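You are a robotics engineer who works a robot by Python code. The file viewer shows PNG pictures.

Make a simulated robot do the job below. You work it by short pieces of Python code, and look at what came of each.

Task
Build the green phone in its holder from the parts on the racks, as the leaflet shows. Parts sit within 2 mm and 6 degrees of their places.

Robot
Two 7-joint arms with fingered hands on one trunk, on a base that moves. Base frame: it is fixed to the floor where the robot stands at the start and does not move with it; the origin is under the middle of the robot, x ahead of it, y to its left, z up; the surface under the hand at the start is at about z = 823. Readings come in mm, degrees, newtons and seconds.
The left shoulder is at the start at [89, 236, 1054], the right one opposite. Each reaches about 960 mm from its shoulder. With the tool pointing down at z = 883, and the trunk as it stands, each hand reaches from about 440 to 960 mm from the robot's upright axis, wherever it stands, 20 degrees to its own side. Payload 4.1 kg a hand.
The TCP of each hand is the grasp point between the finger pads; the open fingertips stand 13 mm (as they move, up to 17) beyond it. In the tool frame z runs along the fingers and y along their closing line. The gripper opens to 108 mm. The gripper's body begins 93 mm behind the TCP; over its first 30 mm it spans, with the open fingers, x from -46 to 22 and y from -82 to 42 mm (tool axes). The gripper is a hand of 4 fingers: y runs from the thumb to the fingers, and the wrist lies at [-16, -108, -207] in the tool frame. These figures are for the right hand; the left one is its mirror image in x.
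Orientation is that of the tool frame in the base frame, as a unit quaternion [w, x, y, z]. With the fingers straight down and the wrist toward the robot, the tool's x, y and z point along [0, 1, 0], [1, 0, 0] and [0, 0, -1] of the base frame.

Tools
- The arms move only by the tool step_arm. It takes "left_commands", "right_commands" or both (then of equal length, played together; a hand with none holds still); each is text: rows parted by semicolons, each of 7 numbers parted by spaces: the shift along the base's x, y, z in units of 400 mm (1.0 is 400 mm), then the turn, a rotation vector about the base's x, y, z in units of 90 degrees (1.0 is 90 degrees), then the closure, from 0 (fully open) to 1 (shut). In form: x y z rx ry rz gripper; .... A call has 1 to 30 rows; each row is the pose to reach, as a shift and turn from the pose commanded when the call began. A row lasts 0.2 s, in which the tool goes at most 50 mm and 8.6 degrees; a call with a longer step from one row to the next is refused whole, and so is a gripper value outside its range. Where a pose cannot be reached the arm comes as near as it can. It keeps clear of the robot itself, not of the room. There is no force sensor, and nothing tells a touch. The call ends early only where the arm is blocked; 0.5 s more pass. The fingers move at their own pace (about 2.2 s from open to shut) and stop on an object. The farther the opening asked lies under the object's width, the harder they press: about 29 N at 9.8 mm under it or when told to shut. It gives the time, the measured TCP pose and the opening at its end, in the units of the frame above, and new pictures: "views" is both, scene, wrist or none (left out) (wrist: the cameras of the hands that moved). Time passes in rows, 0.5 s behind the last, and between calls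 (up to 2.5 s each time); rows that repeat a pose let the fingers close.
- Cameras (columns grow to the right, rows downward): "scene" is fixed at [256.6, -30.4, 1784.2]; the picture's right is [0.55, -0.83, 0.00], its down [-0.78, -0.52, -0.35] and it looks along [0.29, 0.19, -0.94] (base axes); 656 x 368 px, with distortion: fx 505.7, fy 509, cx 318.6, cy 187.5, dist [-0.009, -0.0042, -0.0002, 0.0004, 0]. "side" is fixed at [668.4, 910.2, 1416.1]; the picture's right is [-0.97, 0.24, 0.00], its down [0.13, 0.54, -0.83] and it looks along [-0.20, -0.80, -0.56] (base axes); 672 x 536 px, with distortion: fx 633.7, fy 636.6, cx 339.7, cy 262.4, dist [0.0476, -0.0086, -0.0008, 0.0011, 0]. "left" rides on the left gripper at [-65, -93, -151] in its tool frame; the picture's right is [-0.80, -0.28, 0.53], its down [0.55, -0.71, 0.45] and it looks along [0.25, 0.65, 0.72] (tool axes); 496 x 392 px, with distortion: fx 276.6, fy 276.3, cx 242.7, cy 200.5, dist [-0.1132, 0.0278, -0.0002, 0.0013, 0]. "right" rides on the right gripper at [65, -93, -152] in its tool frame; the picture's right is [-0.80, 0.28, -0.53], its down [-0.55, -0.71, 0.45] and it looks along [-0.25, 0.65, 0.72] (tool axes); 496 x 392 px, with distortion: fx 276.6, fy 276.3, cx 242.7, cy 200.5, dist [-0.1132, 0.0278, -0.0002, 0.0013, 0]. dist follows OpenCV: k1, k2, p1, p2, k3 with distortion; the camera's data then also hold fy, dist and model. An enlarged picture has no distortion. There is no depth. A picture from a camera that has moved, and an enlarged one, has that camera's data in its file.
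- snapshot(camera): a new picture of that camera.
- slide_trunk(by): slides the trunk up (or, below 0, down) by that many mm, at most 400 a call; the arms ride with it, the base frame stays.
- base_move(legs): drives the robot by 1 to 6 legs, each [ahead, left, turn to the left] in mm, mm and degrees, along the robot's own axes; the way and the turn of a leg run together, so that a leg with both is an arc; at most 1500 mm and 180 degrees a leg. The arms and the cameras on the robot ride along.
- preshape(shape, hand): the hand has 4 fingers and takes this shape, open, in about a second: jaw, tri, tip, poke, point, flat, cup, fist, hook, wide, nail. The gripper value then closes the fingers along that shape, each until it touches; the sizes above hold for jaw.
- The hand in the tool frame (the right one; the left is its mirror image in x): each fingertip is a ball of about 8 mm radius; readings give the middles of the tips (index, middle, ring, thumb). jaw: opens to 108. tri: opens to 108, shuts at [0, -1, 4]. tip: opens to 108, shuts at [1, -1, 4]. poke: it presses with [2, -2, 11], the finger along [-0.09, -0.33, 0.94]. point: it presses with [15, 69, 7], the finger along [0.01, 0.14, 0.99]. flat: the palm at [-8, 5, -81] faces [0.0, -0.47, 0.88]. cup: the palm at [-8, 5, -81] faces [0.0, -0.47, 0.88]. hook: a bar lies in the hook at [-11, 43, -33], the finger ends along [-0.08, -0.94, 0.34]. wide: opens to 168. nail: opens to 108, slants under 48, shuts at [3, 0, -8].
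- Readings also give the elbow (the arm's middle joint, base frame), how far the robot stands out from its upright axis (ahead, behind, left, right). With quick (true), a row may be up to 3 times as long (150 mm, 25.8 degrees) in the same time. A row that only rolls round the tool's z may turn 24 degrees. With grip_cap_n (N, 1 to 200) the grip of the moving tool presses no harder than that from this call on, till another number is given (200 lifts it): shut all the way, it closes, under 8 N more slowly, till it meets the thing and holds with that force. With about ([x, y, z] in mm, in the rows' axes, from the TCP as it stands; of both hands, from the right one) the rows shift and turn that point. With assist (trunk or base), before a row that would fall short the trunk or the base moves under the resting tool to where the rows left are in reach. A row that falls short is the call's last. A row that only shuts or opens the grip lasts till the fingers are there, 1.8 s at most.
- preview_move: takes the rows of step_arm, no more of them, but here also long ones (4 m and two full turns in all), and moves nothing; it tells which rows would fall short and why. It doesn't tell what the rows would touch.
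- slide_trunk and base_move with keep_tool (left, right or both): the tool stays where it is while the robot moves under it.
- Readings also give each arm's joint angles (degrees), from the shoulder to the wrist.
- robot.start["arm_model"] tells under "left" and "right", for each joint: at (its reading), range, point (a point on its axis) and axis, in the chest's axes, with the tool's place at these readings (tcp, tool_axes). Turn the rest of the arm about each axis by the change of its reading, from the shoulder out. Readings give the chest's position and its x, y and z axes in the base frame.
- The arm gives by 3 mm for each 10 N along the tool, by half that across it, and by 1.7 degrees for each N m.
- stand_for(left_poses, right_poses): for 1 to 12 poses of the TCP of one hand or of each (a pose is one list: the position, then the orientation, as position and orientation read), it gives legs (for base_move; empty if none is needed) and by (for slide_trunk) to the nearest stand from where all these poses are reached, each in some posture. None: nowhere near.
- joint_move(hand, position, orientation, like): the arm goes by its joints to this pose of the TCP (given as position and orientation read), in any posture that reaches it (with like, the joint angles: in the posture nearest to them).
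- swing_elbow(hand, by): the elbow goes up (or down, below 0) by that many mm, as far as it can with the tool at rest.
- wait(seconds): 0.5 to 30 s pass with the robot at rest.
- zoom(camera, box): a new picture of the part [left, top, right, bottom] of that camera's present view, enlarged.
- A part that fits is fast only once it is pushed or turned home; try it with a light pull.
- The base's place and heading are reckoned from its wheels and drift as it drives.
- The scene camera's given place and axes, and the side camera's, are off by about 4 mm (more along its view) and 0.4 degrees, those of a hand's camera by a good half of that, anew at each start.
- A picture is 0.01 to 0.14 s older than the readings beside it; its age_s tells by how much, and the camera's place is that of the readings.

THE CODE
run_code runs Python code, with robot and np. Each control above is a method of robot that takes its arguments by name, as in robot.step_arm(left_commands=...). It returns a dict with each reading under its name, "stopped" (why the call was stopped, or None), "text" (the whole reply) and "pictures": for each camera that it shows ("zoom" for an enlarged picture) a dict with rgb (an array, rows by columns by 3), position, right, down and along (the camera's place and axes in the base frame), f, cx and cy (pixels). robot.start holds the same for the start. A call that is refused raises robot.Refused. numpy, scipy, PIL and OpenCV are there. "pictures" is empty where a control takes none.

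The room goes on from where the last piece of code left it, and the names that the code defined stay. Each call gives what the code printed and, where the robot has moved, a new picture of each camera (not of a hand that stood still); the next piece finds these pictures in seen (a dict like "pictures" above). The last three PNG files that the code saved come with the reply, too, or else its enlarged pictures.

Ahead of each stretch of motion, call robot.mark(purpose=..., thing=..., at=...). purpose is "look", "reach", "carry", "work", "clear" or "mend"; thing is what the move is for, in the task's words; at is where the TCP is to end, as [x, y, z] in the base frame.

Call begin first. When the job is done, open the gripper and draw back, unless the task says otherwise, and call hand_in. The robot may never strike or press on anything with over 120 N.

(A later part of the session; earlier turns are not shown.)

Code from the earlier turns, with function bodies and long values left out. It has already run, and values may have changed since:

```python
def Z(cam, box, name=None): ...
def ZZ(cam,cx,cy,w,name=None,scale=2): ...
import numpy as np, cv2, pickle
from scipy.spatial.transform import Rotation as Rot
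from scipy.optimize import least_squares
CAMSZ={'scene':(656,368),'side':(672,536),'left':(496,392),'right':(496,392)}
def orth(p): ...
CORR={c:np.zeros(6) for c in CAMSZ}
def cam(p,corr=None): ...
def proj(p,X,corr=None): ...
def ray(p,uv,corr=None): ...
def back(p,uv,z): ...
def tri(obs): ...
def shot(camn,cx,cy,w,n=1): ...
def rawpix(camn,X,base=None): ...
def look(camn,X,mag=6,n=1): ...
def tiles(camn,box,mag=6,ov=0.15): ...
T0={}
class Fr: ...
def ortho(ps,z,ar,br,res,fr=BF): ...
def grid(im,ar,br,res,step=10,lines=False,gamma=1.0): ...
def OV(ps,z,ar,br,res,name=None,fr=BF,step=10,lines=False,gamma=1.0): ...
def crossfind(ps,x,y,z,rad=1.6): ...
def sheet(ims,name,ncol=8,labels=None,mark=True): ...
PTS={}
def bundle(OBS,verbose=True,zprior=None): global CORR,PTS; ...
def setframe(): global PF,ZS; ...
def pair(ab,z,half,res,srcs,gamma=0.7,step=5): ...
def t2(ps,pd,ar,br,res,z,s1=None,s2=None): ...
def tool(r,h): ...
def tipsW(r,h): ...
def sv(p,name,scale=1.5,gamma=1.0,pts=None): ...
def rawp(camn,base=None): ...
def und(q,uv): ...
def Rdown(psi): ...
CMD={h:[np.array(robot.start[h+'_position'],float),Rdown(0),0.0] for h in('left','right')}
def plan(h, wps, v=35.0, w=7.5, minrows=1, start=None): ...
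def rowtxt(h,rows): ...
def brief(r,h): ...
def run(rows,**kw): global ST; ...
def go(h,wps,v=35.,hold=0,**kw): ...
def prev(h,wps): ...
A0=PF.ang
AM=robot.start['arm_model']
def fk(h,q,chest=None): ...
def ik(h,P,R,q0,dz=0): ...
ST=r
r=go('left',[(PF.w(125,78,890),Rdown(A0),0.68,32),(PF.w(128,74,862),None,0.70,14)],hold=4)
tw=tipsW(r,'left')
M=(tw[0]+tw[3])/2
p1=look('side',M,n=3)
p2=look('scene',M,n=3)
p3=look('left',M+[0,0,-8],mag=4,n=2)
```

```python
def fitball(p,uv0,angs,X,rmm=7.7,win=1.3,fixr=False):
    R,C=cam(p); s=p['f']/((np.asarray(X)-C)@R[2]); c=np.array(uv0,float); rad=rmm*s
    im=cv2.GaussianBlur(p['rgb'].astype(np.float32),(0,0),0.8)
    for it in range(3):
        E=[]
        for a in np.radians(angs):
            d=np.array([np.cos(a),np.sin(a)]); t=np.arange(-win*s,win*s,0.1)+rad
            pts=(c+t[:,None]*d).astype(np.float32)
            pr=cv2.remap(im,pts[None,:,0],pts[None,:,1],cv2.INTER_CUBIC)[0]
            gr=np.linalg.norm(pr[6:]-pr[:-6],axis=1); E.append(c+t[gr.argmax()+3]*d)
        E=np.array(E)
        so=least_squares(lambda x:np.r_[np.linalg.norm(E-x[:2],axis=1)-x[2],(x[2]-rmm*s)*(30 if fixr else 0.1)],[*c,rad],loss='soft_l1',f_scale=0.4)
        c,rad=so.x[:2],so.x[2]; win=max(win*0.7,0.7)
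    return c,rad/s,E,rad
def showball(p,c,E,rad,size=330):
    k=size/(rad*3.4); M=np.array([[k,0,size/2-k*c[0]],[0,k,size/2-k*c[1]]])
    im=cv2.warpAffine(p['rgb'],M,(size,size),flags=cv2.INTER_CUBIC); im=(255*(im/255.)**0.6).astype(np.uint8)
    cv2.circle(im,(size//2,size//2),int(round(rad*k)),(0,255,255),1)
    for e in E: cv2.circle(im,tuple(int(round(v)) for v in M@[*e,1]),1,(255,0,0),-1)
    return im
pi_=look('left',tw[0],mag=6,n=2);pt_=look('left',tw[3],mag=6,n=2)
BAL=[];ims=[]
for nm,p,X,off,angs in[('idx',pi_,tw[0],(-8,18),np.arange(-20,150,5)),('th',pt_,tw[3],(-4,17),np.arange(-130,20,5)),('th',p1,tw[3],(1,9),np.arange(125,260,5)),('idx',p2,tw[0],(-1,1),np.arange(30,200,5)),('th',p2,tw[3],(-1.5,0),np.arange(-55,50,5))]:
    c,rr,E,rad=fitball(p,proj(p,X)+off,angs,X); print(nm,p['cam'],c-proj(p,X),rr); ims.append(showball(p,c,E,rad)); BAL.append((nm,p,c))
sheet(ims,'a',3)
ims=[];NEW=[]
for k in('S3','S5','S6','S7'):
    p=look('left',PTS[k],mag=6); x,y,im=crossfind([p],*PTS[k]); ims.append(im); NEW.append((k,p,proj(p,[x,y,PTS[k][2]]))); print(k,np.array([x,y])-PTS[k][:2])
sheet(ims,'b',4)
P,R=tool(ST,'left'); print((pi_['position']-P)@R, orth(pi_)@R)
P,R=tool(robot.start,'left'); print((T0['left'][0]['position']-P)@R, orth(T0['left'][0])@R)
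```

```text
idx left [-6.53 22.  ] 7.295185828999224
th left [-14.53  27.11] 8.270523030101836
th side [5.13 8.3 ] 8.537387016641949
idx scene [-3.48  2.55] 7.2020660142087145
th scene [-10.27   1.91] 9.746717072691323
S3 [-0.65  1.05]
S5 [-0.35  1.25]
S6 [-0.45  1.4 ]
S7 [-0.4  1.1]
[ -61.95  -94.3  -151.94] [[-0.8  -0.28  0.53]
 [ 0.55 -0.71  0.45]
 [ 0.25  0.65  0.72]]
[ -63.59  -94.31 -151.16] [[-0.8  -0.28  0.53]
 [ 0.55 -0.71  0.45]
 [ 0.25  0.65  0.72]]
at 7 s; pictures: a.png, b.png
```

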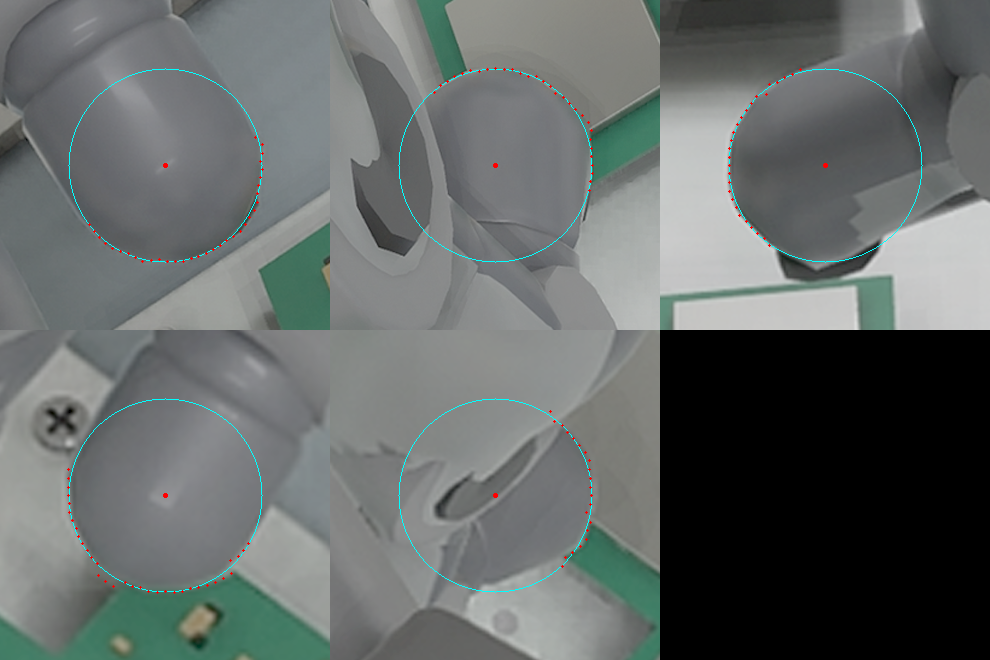

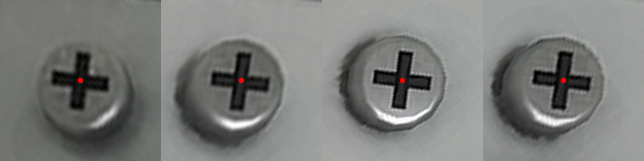

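```python
r=robot.snapshot(camera='left'); print(r.keys()); print(r['text'])
np.set_printoptions(precision=3)
p=r['pictures']['left']; print(p['position'],seen['left']['position'],ST['pictures'].keys(),pi_['position'])
print(orth(p)@tool(ST,'left')[1]); print(orth(T0['left'][0])@tool(robot.start,'left')[1])
print(ST['text'])
print(fk('left',ST['left_joint angles'],ST['chest position'])[0])
np.set_printoptions(precision=2)
```

```text
dict_keys(['stopped', 'text', 'taken', 'pictures'])
taken
[ 544.7  206.7 1014.8] [ 544.7  206.7 1014.8] dict_keys([]) [ 544.7  206.7 1014.8]
[[-0.8   -0.283  0.529]
 [ 0.547 -0.705  0.451]
 [ 0.245  0.65   0.719]]
[[-0.799 -0.283  0.531]
 [ 0.548 -0.705  0.449]
 [ 0.248  0.65   0.718]]
clock: 7.5
left_position: [645.9, 256.4, 862.8]
left_orientation: [-0.001, 0.751, 0.661, 0.0]
left_opening: 31.7
left_shape: nail
left_fingertips: [[-1.0, 23.6, -7.7], [10.2, -4.2, -51.0], [27.0, -7.0, -58.9], [-0.5, -24.1, -9.1]]
left_joint angles: [31.9, 49.7, -39.8, 114.2, 32.3, -74.2, 48.4]
left_elbow: [279.0, 498.6, 1006.7]
right_position: [683.0, -131.9, 1111.2]
right_orientation: [-0.001, 0.707, 0.707, -0.001]
right_opening: 107.8
right_shape: jaw
right_fingertips: [[9.3, 61.4, 4.5], [-10.2, 61.7, 4.8], [-27.4, 61.7, 0.0], [-6.6, -60.9, 2.0]]
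right_joint angles: [85.5, 54.6, -60.3, 92.6, -113.1, 81.9, -124.2]
right_elbow: [413.5, -437.7, 1278.8]
left joints allow a turn about the tool's z of: [220.0, -60.0]
trunk travel left (down, up): [-710.0, 230.0]
robot x, y, heading: [-1.8, 1.2, 0.1]
stands out: [765.0, 289.0, 581.0, 512.0]
chest position: [5.2, -1.0, 1203.5]
chest axes: [[1.0, 0.0, -0.0043], [0.0, 1.0, -0.0004], [0.0043, 0.0004, 1.0]]
[643.246 255.315 867.098]
at 7 s; pictures: none, as the robot has not moved
```

```python
def crosstmpl(res=0.05,L=1.45,W=0.3,rad=1.75):
    n=int(rad/res); yy,xx=np.mgrid[-n:n+1,-n:n+1]*res
    t=1.-(((abs(xx)<W)&(abs(yy)<L))|((abs(yy)<W)&(abs(xx)<L)))
    return cv2.GaussianBlur(t.astype(np.float32),(0,0),2)
def findscrew(p,k,rng=4.0):
    res=0.05; X=PTS[k]; a,b=PF.l(X); h=rng+2
    im=ortho([p],X[2],[a-h,a+h],[b-h,b+h],res,PF); G=im.mean(2).astype(np.float32)
    s=1.12 if k[0]=='H' else 1
    t=crosstmpl(res,1.45*s,0.3*s,1.5*s); m=cv2.matchTemplate(G,t,cv2.TM_CCOEFF_NORMED); r0,c0=np.unravel_index(m.argmax(),m.shape); n=t.shape[0]//2
    return proj(p,PF.w(a+h-(r0+n)*res,b+h-(c0+n)*res,X[2])),m.max()
def inview(base,camn,X,mg=8):
    q=rawp(camn,base); R,C=cam(q); Y=R@(X-C)
    if Y[2]<50 or abs(Y[0]/Y[2])>1.1 or abs(Y[1]/Y[2])>0.9: return False
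    u,v=rawpix(camn,X,base); W,H=CAMSZ[camn]; return mg<u<W-mg and mg<v<H-mg
def lookb(camn,X,base,mag=6,n=1):
    u,v=rawpix(camn,X,base); return shot(camn,u,v,CAMSZ[camn][0]/mag,n)
PNP={}
def pnp(h,verbose=True,extra=()):
    # refits the hand camera's correction for the present pose from the screws in view
    base=robot.snapshot(camera=h)['pictures'][h]; ob=list(extra)
    CORR[h]=C0[h].copy()
    for k in PTS:
        if k[0] in 'SH' and inview(base,h,PTS[k]):
            p=lookb(h,PTS[k],base); uv,sc=findscrew(p,k)
            if sc>0.78: ob.append((k,p,uv))
    def f(x):
        co={h:x/np.array([1000]*3+[1]*3)}; r=[]
        for k,p,uv in ob:
            d=np.linalg.norm(PTS[k]-p['position']); r+=list((proj(p,PTS[k],co)-uv)*d/p['f']/0.06)
        d=co[h]-C0[h]; return np.r_[r,d[:3]/np.radians(PRI[0]),d[3:]/PRI[1]]
    s=least_squares(f,C0[h]*np.array([1000]*3+[1]*3),loss='soft_l1',f_scale=2.); CORR[h]=s.x/np.array([1000]*3+[1]*3)
    q=rawp(h,base); R,C=cam(q); PNP[h]=(R,C,base)
    if verbose: print('pnp',[o[0] for o in ob],'res',np.abs(s.fun[:-6]).max().round(1)*0.06 if ob else None,'corr',np.degrees(CORR[h][:3]),CORR[h][3:])
    return base
C0={h:CORR[h].copy() for h in('left','right')}; PRI=[0.25,1.5]
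base=pnp('left')
for nm,i in(('idx',0),('th',3)):
    X,e=tri([(p,c) for n,p,c in BAL if n==nm and not(nm=='th' and p['cam']=='scene')]); print(nm,X,X-tw[i],e,PF.l(X))
Pc,Rc,_=CMD['left']; print(Pc+np.array(ST['left_fingertips'])[[0,3]]@Rc.T)
R,C,_=PNP['left']; print('cam',C,(C-Pc)@Rc,R@Rc)
```

```text
pnp ['S0', 'S3', 'S5', 'S6', 'S7'] res 0.036 corr [ 0.16  0.23 -0.11] [ 1.81 -1.8   0.54]
idx [667.59 252.82 870.76] [-1.61  0.42  0.3 ] [0.05769597109892487, 0.05769597109883501] [149.04  72.18]
th [621.32 260.64 870.92] [-0.62  1.69 -1.01] [0.209428551639281, 0.20942855163914795] [102.16  74.08]
[[670.23 253.31 869.7 ]
 [622.98 259.84 871.1 ]]
cam [ 545.51  204.28 1014.27] [ -65.42  -93.91 -152.27] [[-0.8  -0.28  0.53]
 [ 0.55 -0.71  0.45]
 [ 0.25  0.65  0.72]]
at 7 s; pictures: 134_zoom.png, 135_zoom.png, 136_zoom.png
```

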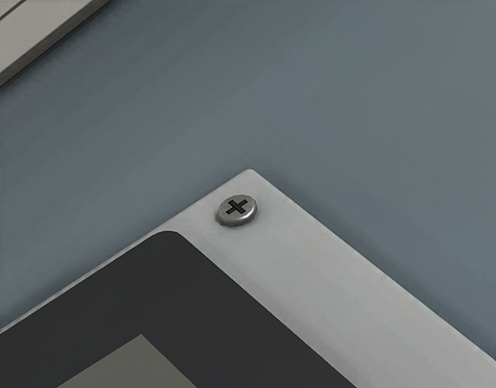

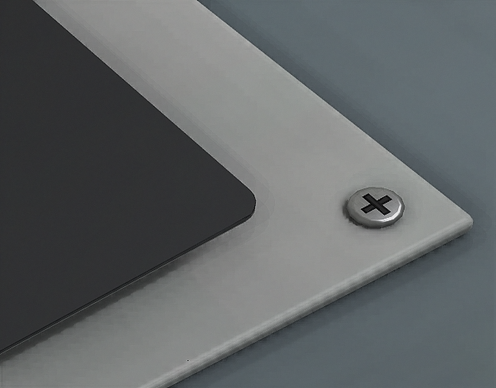

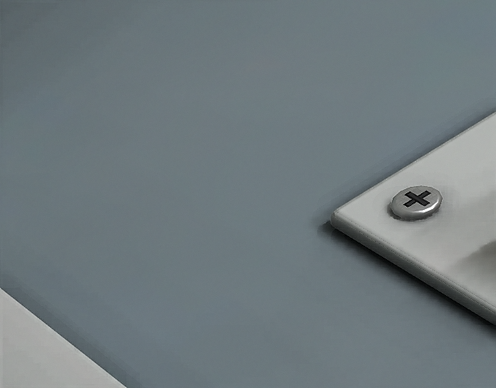

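```python
TC={}
Ptrue=Pc+np.array([-2.15,0.15,0.4]); TC['left']=((C-Ptrue)@Rc,R@Rc)
def truetool(h,verbose=True):
    R,C,_=PNP[h]; t,M=TC[h]; Rt=M.T@R; Rt=Rt.T; P=C-Rt@t
    if verbose: print('true TCP PF',PF.l(P),'z %.2f'%P[2],'minus cmd (a,b,z)',PF.l(P)-PF.l(CMD[h][0]),'%.2f'%(P[2]-CMD[h][0][2]),'dR',np.degrees(Rot.from_matrix(Rt@CMD[h][1].T).as_rotvec()))
    return P,Rt
truetool('left')
r=go('left',[(PF.w(130.3,76.4,846),Rdown(A0+1.1),0.82,8),(PF.w(130.3,76.4,838.5),None,None,4)],hold=1,grip_cap_n=5)
base=pnp('left');P,Rt=truetool('left')
tw=P+np.array(r['left_fingertips'])@Rt.T; M=(tw[0]+tw[3])/2; print(PF.l(tw),tw[:,2])
p1=look('side',M,n=3);p2=look('scene',M,n=3);p3=lookb('left',M+[0,0,-8],base,mag=5,n=2)
sv(p1,'a',2,0.6,tw);sv(p2,'b',2,0.6,tw);sv(p3,'c',2,0.6,tw)
```

```text
true TCP PF [125.85  73.88] z 862.40 minus cmd (a,b,z) [-2.15 -0.12] 0.40 dR [-0. -0.  0.]
left t 8.9 stop None P [648.9 258.6 838.6] PF [129.77  75.55] dP [-0.63 -0.78  0.1 ] dR [-0.14  0.33 -0.15] open 20.0 g 0.820 tips [-2.3, 17.7, -7.5] [-1.5, -17.0, -9.2]
pnp ['S0', 'S5'] res 0.0 corr [ 0.14 -0.   -0.13] [ 0.61  0.69 -1.02]
true TCP PF [127.51  76.19] z 838.71 minus cmd (a,b,z) [-2.79 -0.21] 0.21 dR [-0.14  0.41 -0.15]
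[[145.3   74.21]
 [123.61  85.39]
 [119.87 103.46]
 [110.6   74.44]] [846.09 889.41 898.87 848.03]
at 9 s; pictures: scene, left, side, a.png, b.png, c.png
```

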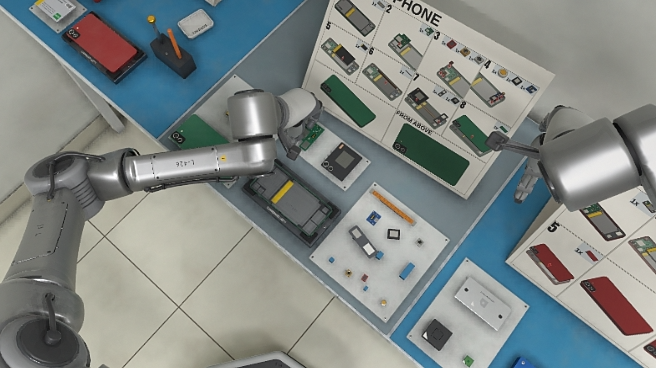

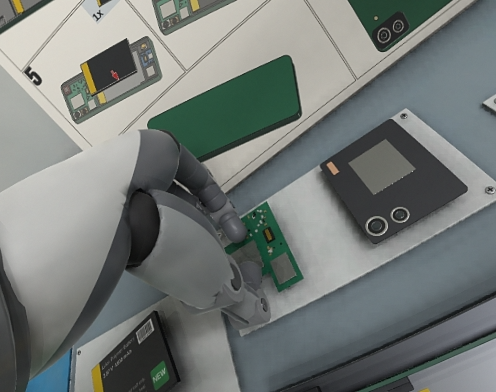

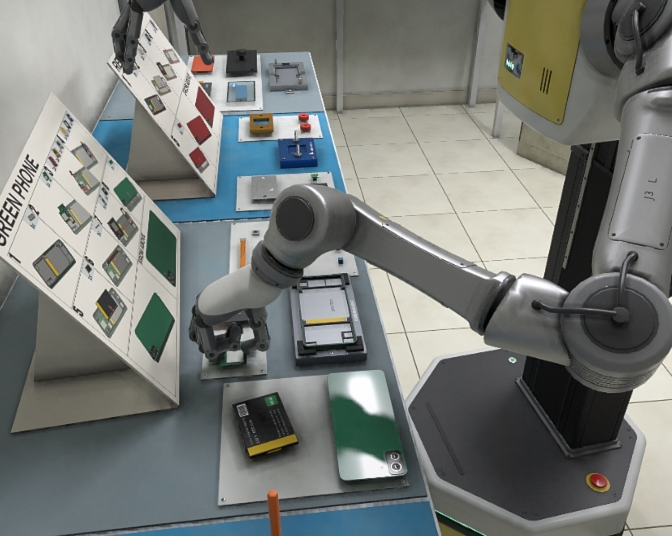

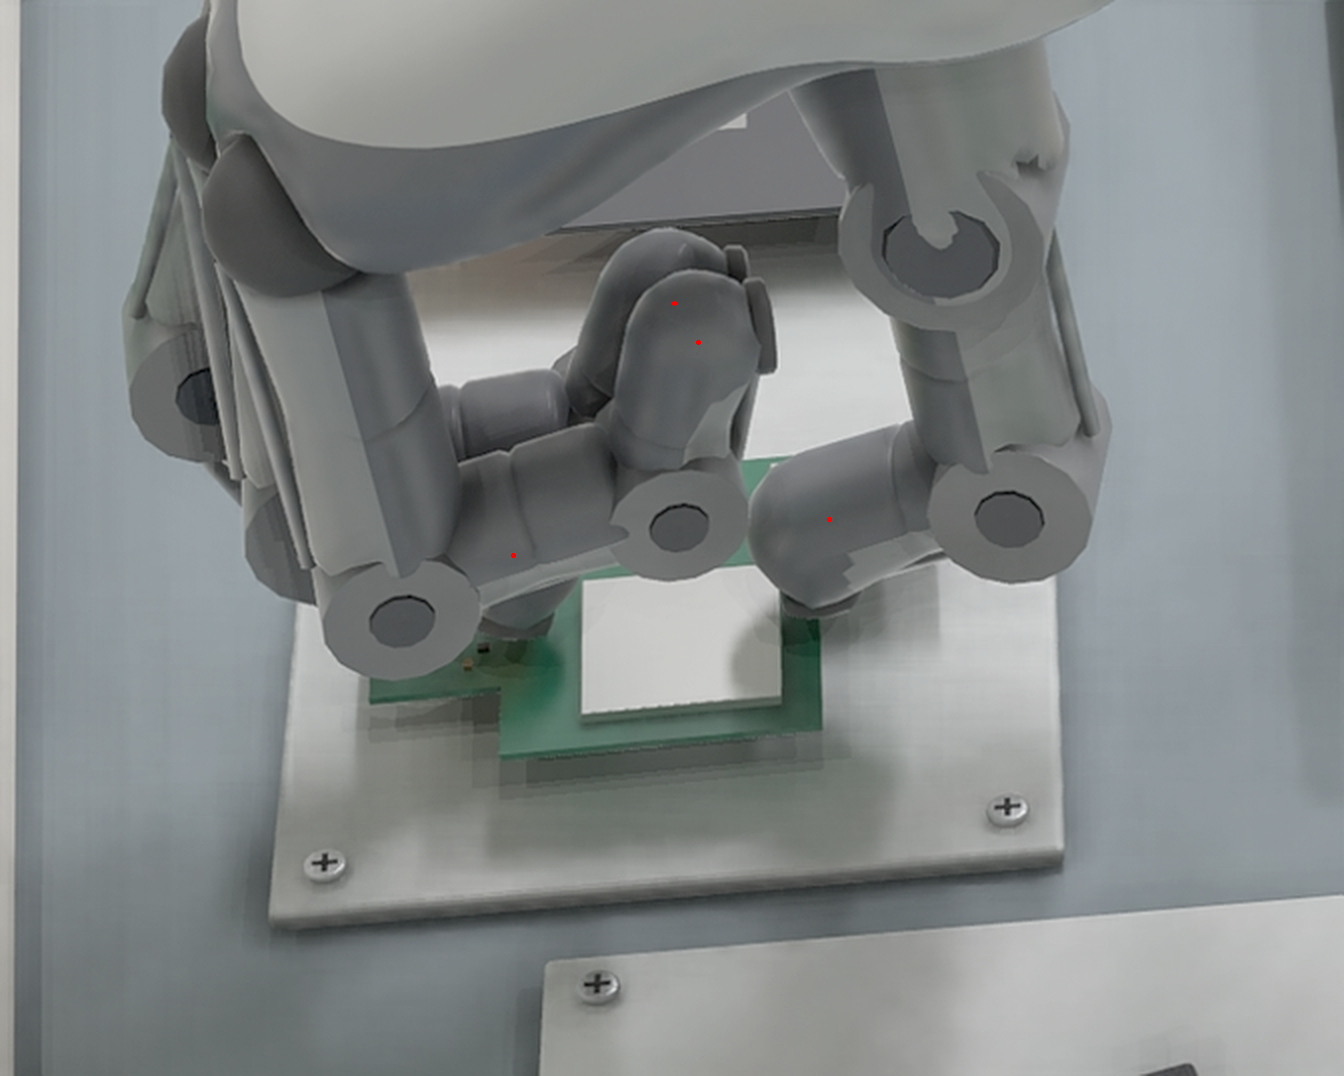

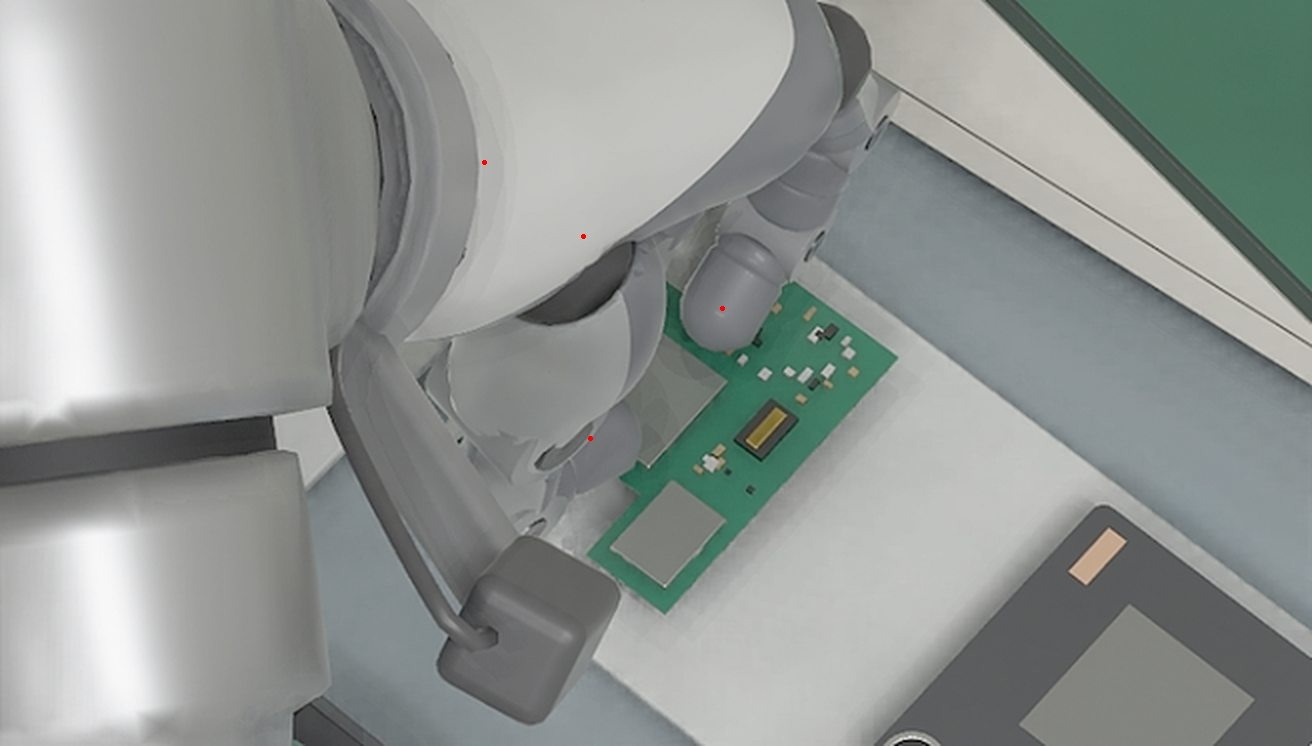

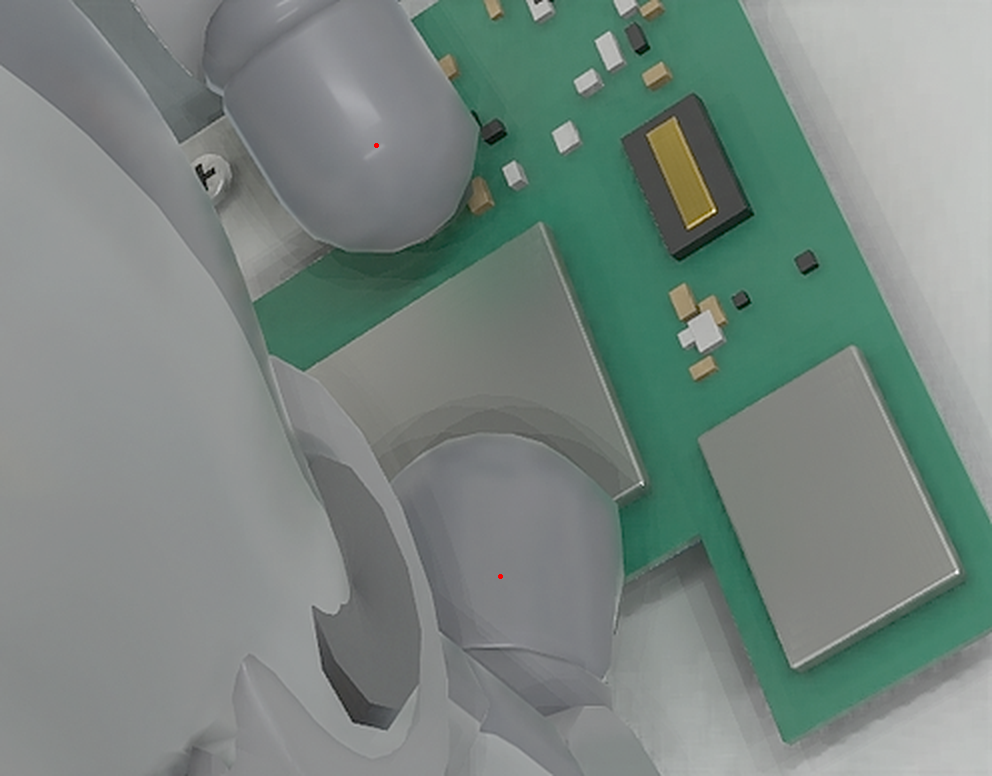

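```python
r=go('left',[(PF.w(129.0,76.4,837),None,None,2),(PF.w(129.0,76.4,834.8),None,None,1.2)],hold=1)
p1=look('side',M,n=2);sv(p1,'a',2,0.6)
r=go('left',[(None,None,1.0)],hold=1,grip_cap_n=5)
base=pnp('left');P,Rt=truetool('left')
tw=P+np.array(r['left_fingertips'])@Rt.T; print(PF.l(tw),tw[:,2])
p1=look('side',M,n=2);p3=lookb('left',M+[0,0,-10],base,mag=5,n=2)
sv(p1,'b',2,0.6,tw);sv(p3,'c',2,0.6,tw)
```

```text
left t 9.8 stop None P [646.9 259.4 837.7] PF [127.69  76.09] dP [-1.34 -0.14  2.9 ] dR [-0.07  0.25 -0.15] open 20.0 g 0.820 tips [-2.3, 17.7, -7.5] [-0.9, -17.9, -8.2]
left t 11.3 stop None P [647.  259.2 837.4] PF [127.81  75.9 ] dP [-1.24 -0.34  2.6 ] dR [-0.22  0.42 -0.15] open 0.0 g 1.000 tips [-4.1, 5.8, -8.5] [-3.2, -5.5, -9.5]
pnp ['S0', 'S4', 'S5'] res 0.006 corr [ 0.06  0.1  -0.03] [ 0.49 -0.32  0.45]
true TCP PF [126.4   76.07] z 836.88 minus cmd (a,b,z) [-2.6  -0.33] 2.08 dR [-0.11  0.24 -0.08]
[[132.31  72.09]
 [122.15  85.12]
 [117.96 103.36]
 [121.    72.79]] [845.37 891.08 899.45 846.41]
at 11 s; pictures: scene, left, side, a.png, b.png, c.png
```

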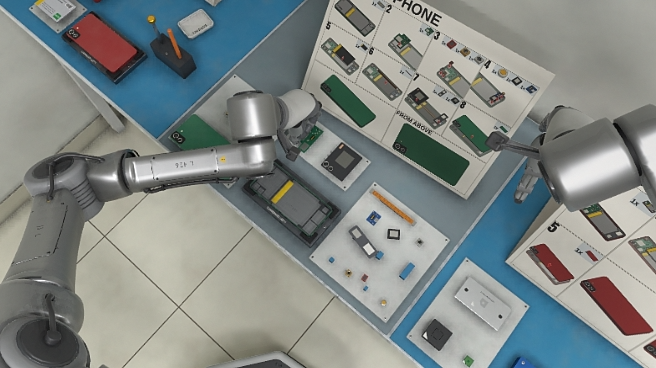

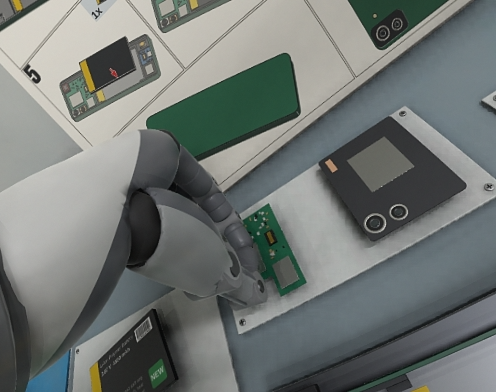

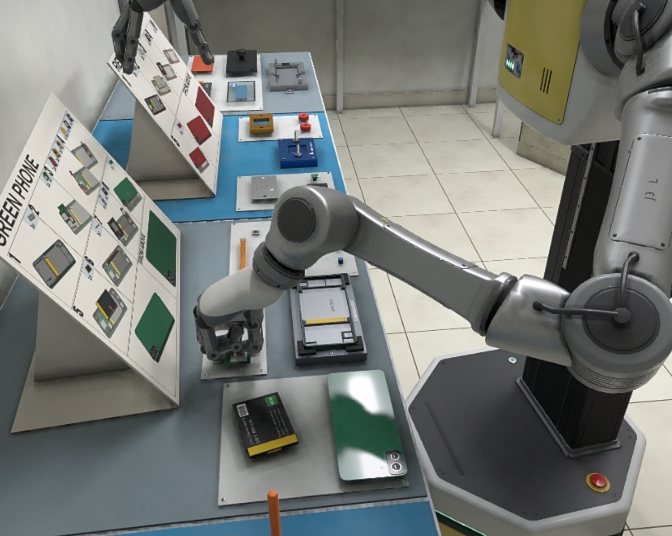

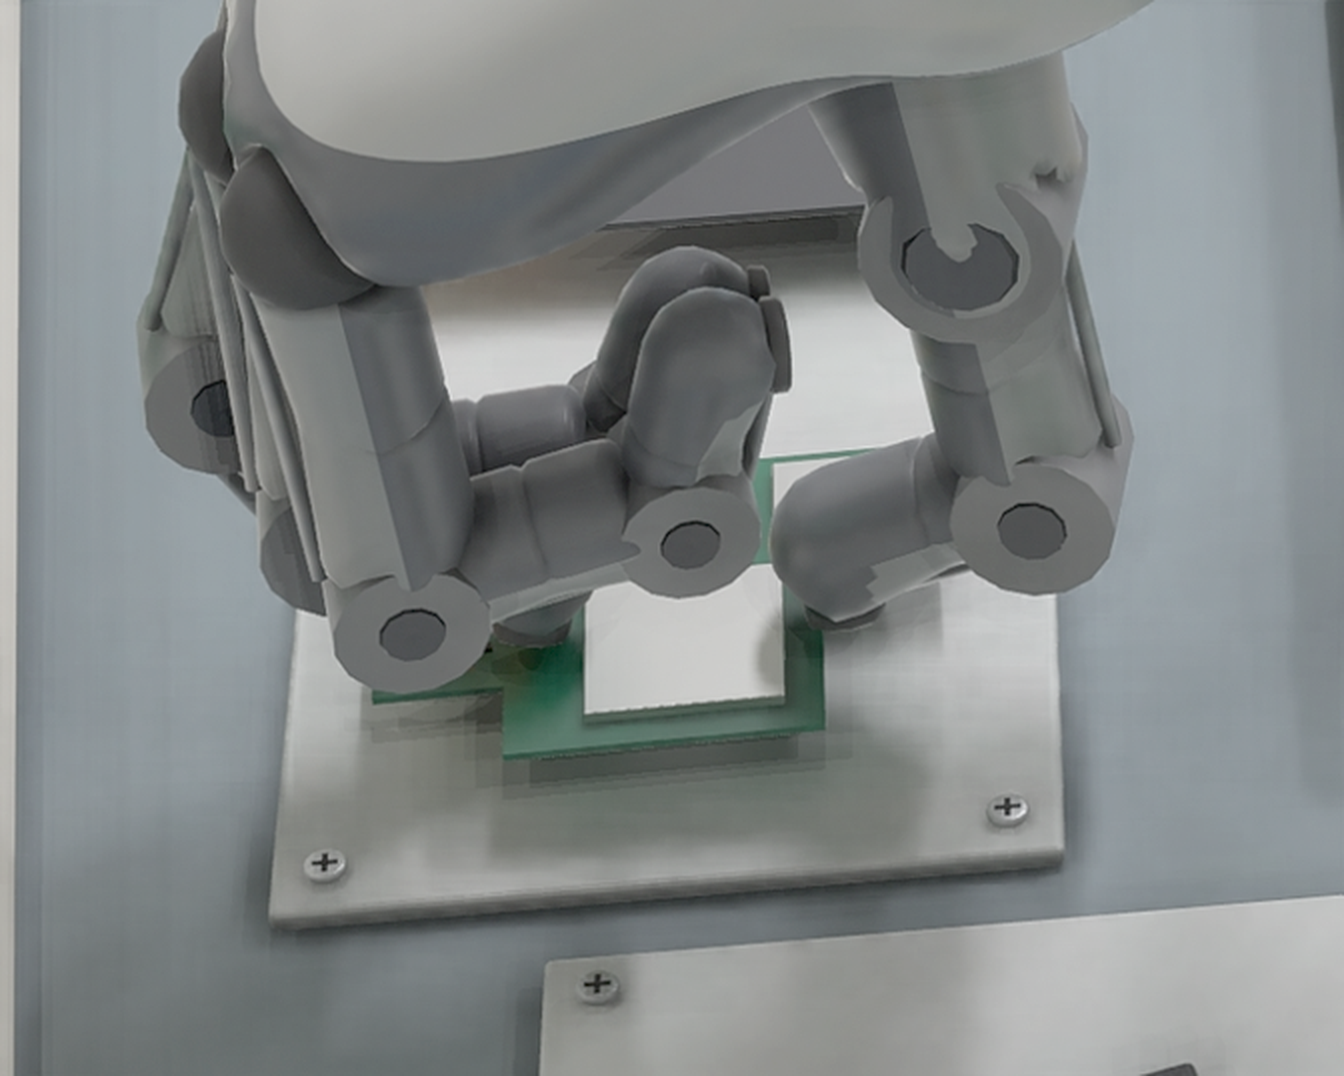

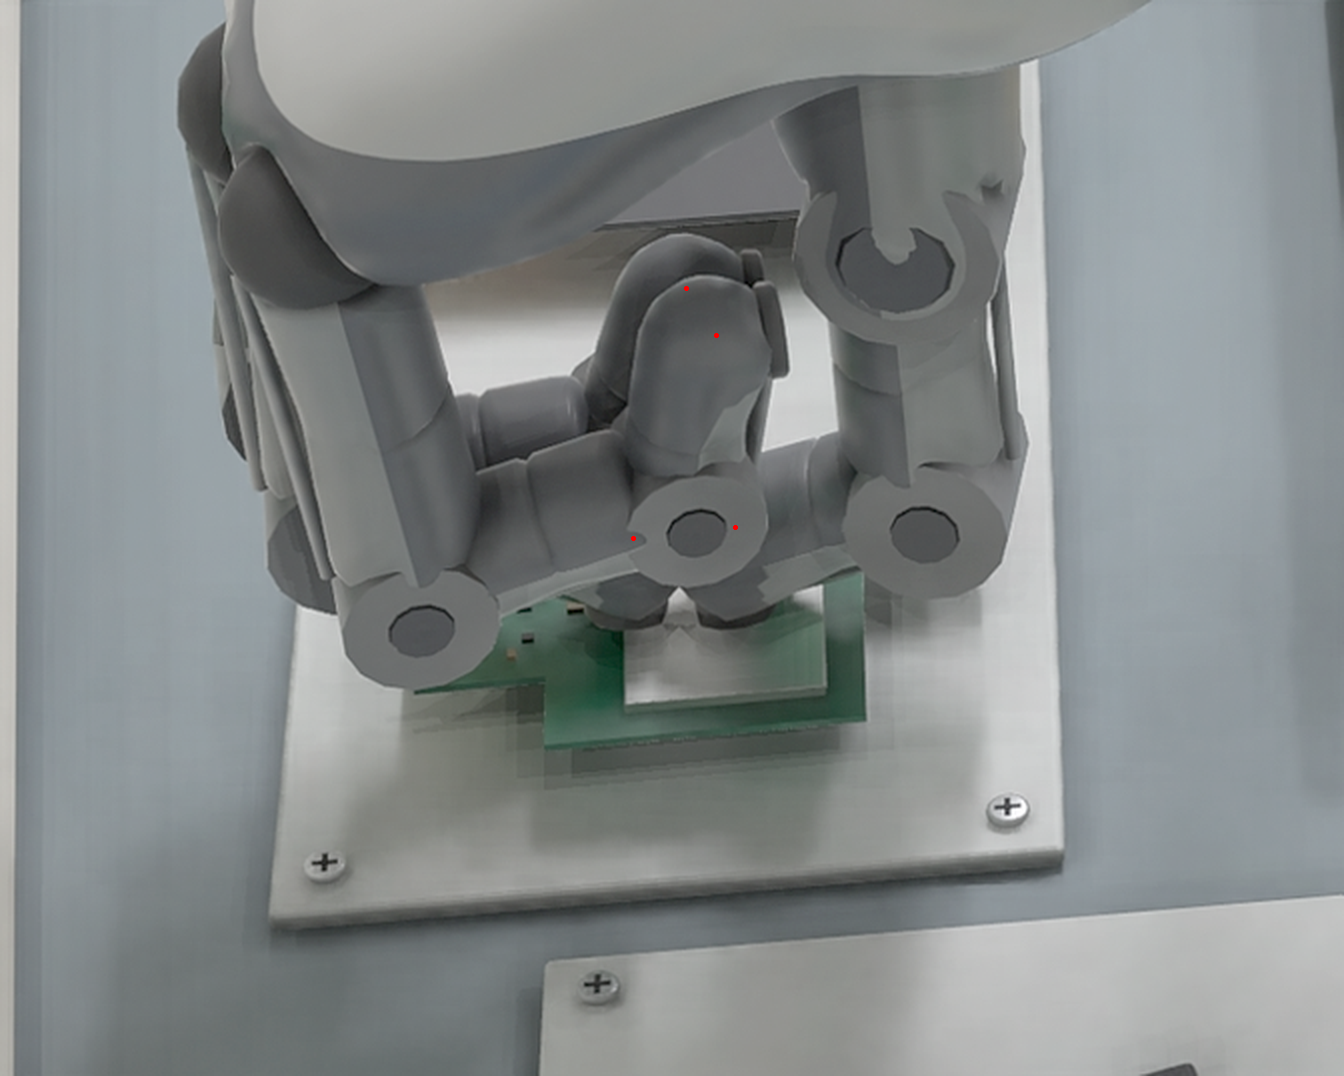

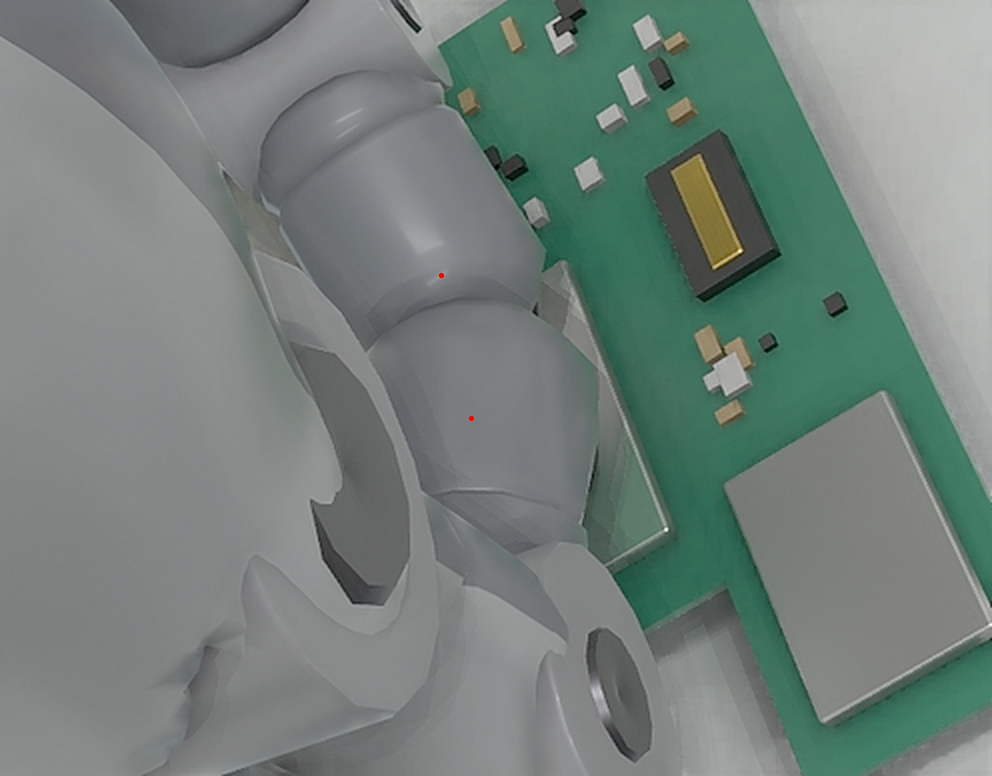

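```python
robot.mark(purpose='mend',thing='main board',at=[float(v) for v in PF.w(125.5,76,835)])
rows=plan('left',[(PF.w(129.0,76.4,841),None,None,3.2),(PF.w(126,76,842),None,0.76)])
r=run({'left':rows+[rows[-1]]*3})
base=pnp('left');P,Rt=truetool('left')
tw=P+np.array(r['left_fingertips'])@Rt.T; print(PF.l(tw),tw[:,2])
p1=look('side',M,n=2);p2=look('scene',M,n=2);p3=lookb('left',PF.w(125,66,835),base,mag=3.5,n=2)
sv(p1,'a',2,0.6,tw)
OV([p2],834.4,[85,170],[35,105],0.1,'b',fr=PF,step=5);OV([p3],834.4,[85,170],[35,105],0.1,'c',fr=PF,step=5)
```

```text
left t 12.7 stop None P [643.5 258.7 843.7] PF [124.4   74.96] dP [-1.71 -0.83  1.7 ] dR [-0.14  0.33 -0.15] open 25.6 g 0.760 tips [-1.1, 21.6, -7.4] [-0.2, -22.7, -8.6]
pnp ['S0', 'S3', 'S5', 'S6'] res 0.06 corr [ 0.06  0.14 -0.04] [ 1.06 -0.38 -0.29]
true TCP PF [123.08  76.04] z 842.49 minus cmd (a,b,z) [-2.92  0.04] 0.49 dR [-0.1   0.22 -0.1 ]
[[144.72  75.33]
 [117.8   85.66]
 [115.73 102.64]
 [100.42  75.46]] [849.81 895.18 902.06 851.17]
at 13 s; pictures: scene, left, side, a.png, b.png, c.png
```

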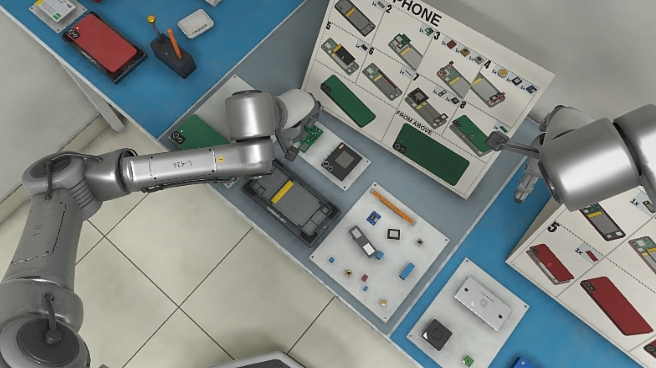

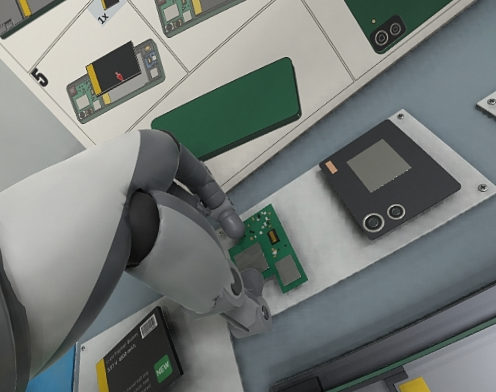

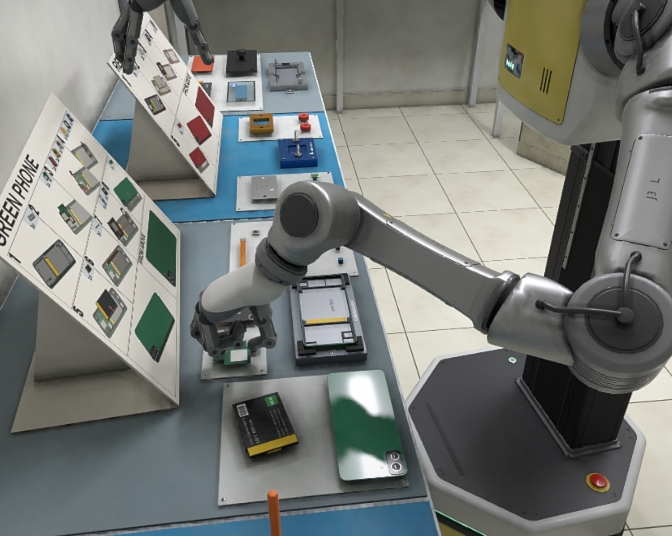

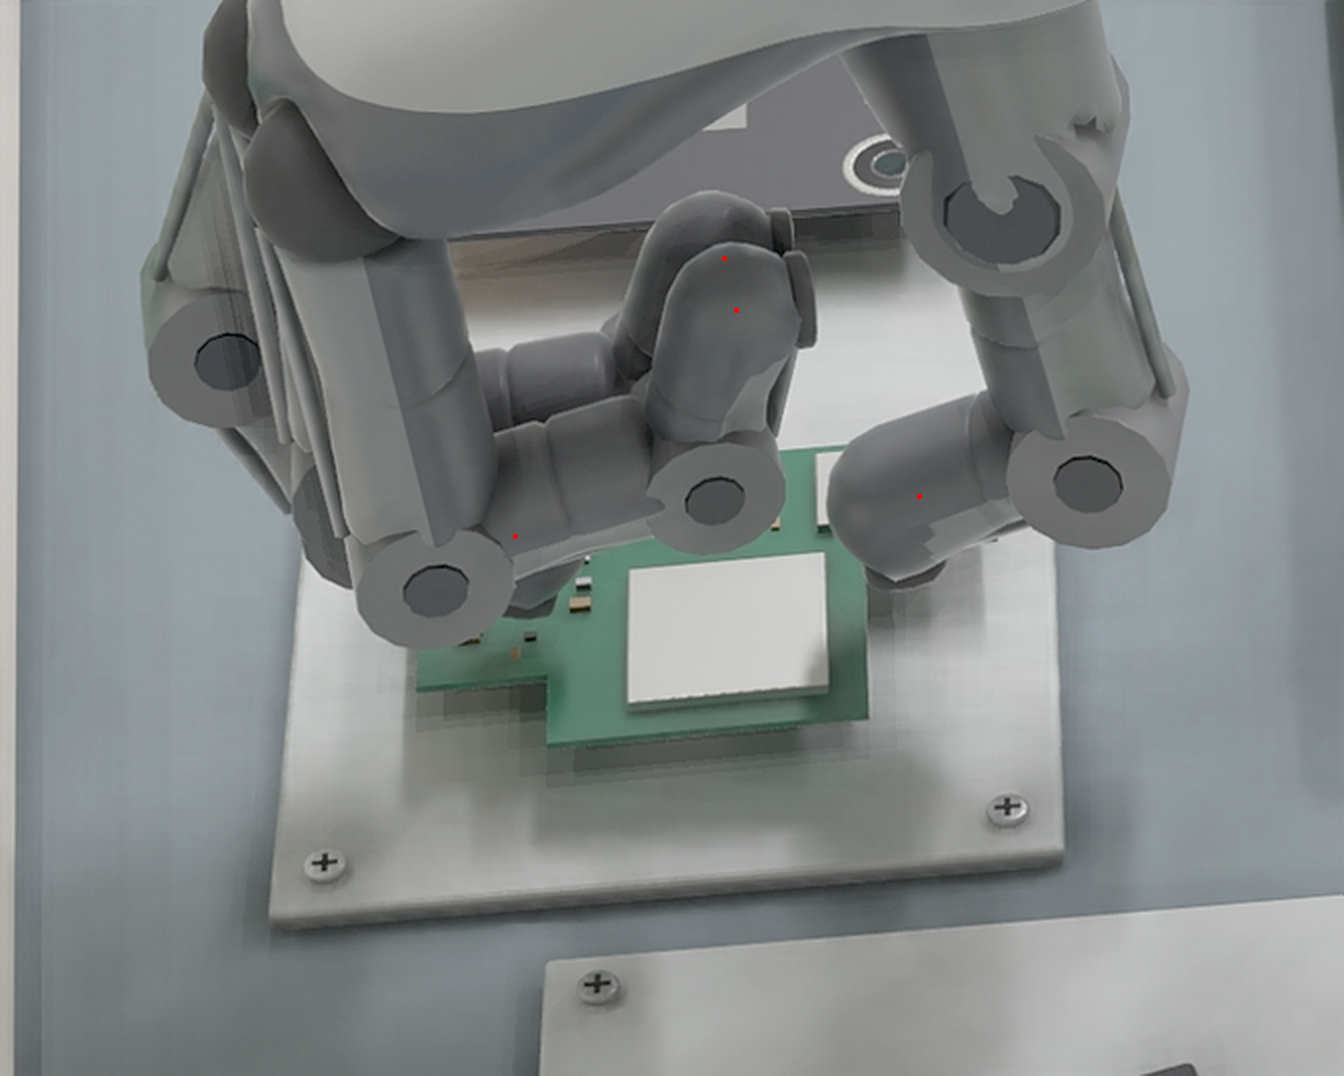

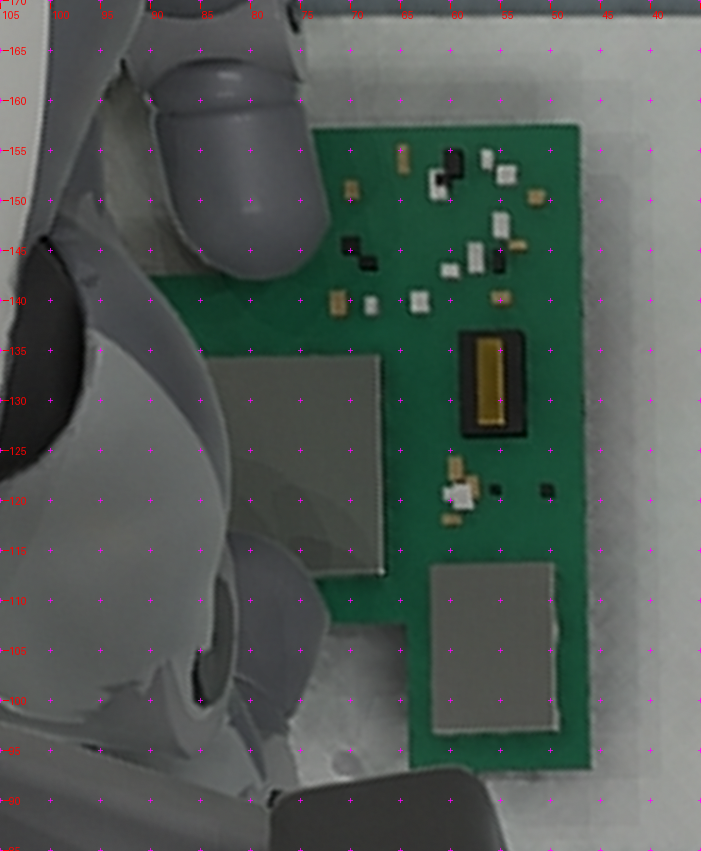

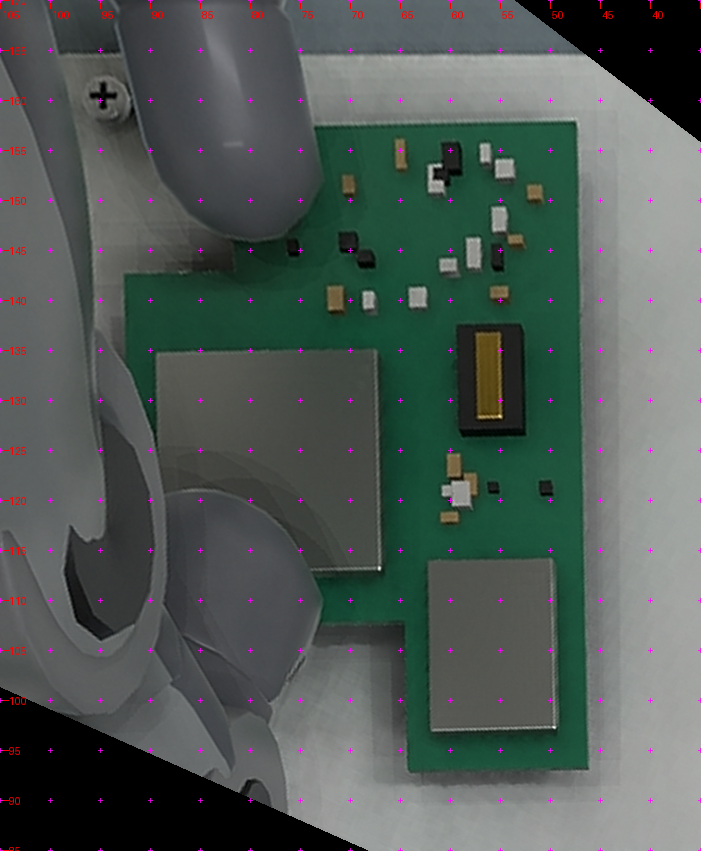

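```python
r=go('left',[(PF.w(126,76,837.5),None,None,2.5),(PF.w(126,76,835.0),None,None,1.3)],hold=1)
base=pnp('left');P,Rt=truetool('left')
tw=P+np.array(r['left_fingertips'])@Rt.T; print(PF.l(tw),tw[:,2])
p1=look('side',M,n=2);p3=lookb('left',PF.w(125,66,835),base,mag=3.5,n=2)
sv(p1,'a',2,0.6,tw)
OV([p3],834.4,[85,170],[35,105],0.1,'c',fr=PF,step=5)
```

```text
left t 13.8 stop None P [645.4 258.2 838.6] PF [126.35  74.71] dP [ 0.19 -1.33  3.6 ] dR [-0.08  0.09  0.01] open 26.1 g 0.760 tips [-1.1, 21.6, -7.4] [-0.2, -22.7, -8.6]
pnp ['S0', 'S3', 'S5', 'S6'] res 0.036 corr [ 0.06  0.1  -0.03] [ 1.23 -0.12 -0.71]
true TCP PF [123.87  75.71] z 837.79 minus cmd (a,b,z) [-2.13 -0.29] 2.79 dR [-0.08  0.11 -0.06]
[[145.5   75.01]
 [118.49  85.3 ]
 [116.39 102.27]
 [101.19  75.11]] [845.15 890.48 897.36 846.43]
at 14 s; pictures: scene, left, side, a.png, c.png
```

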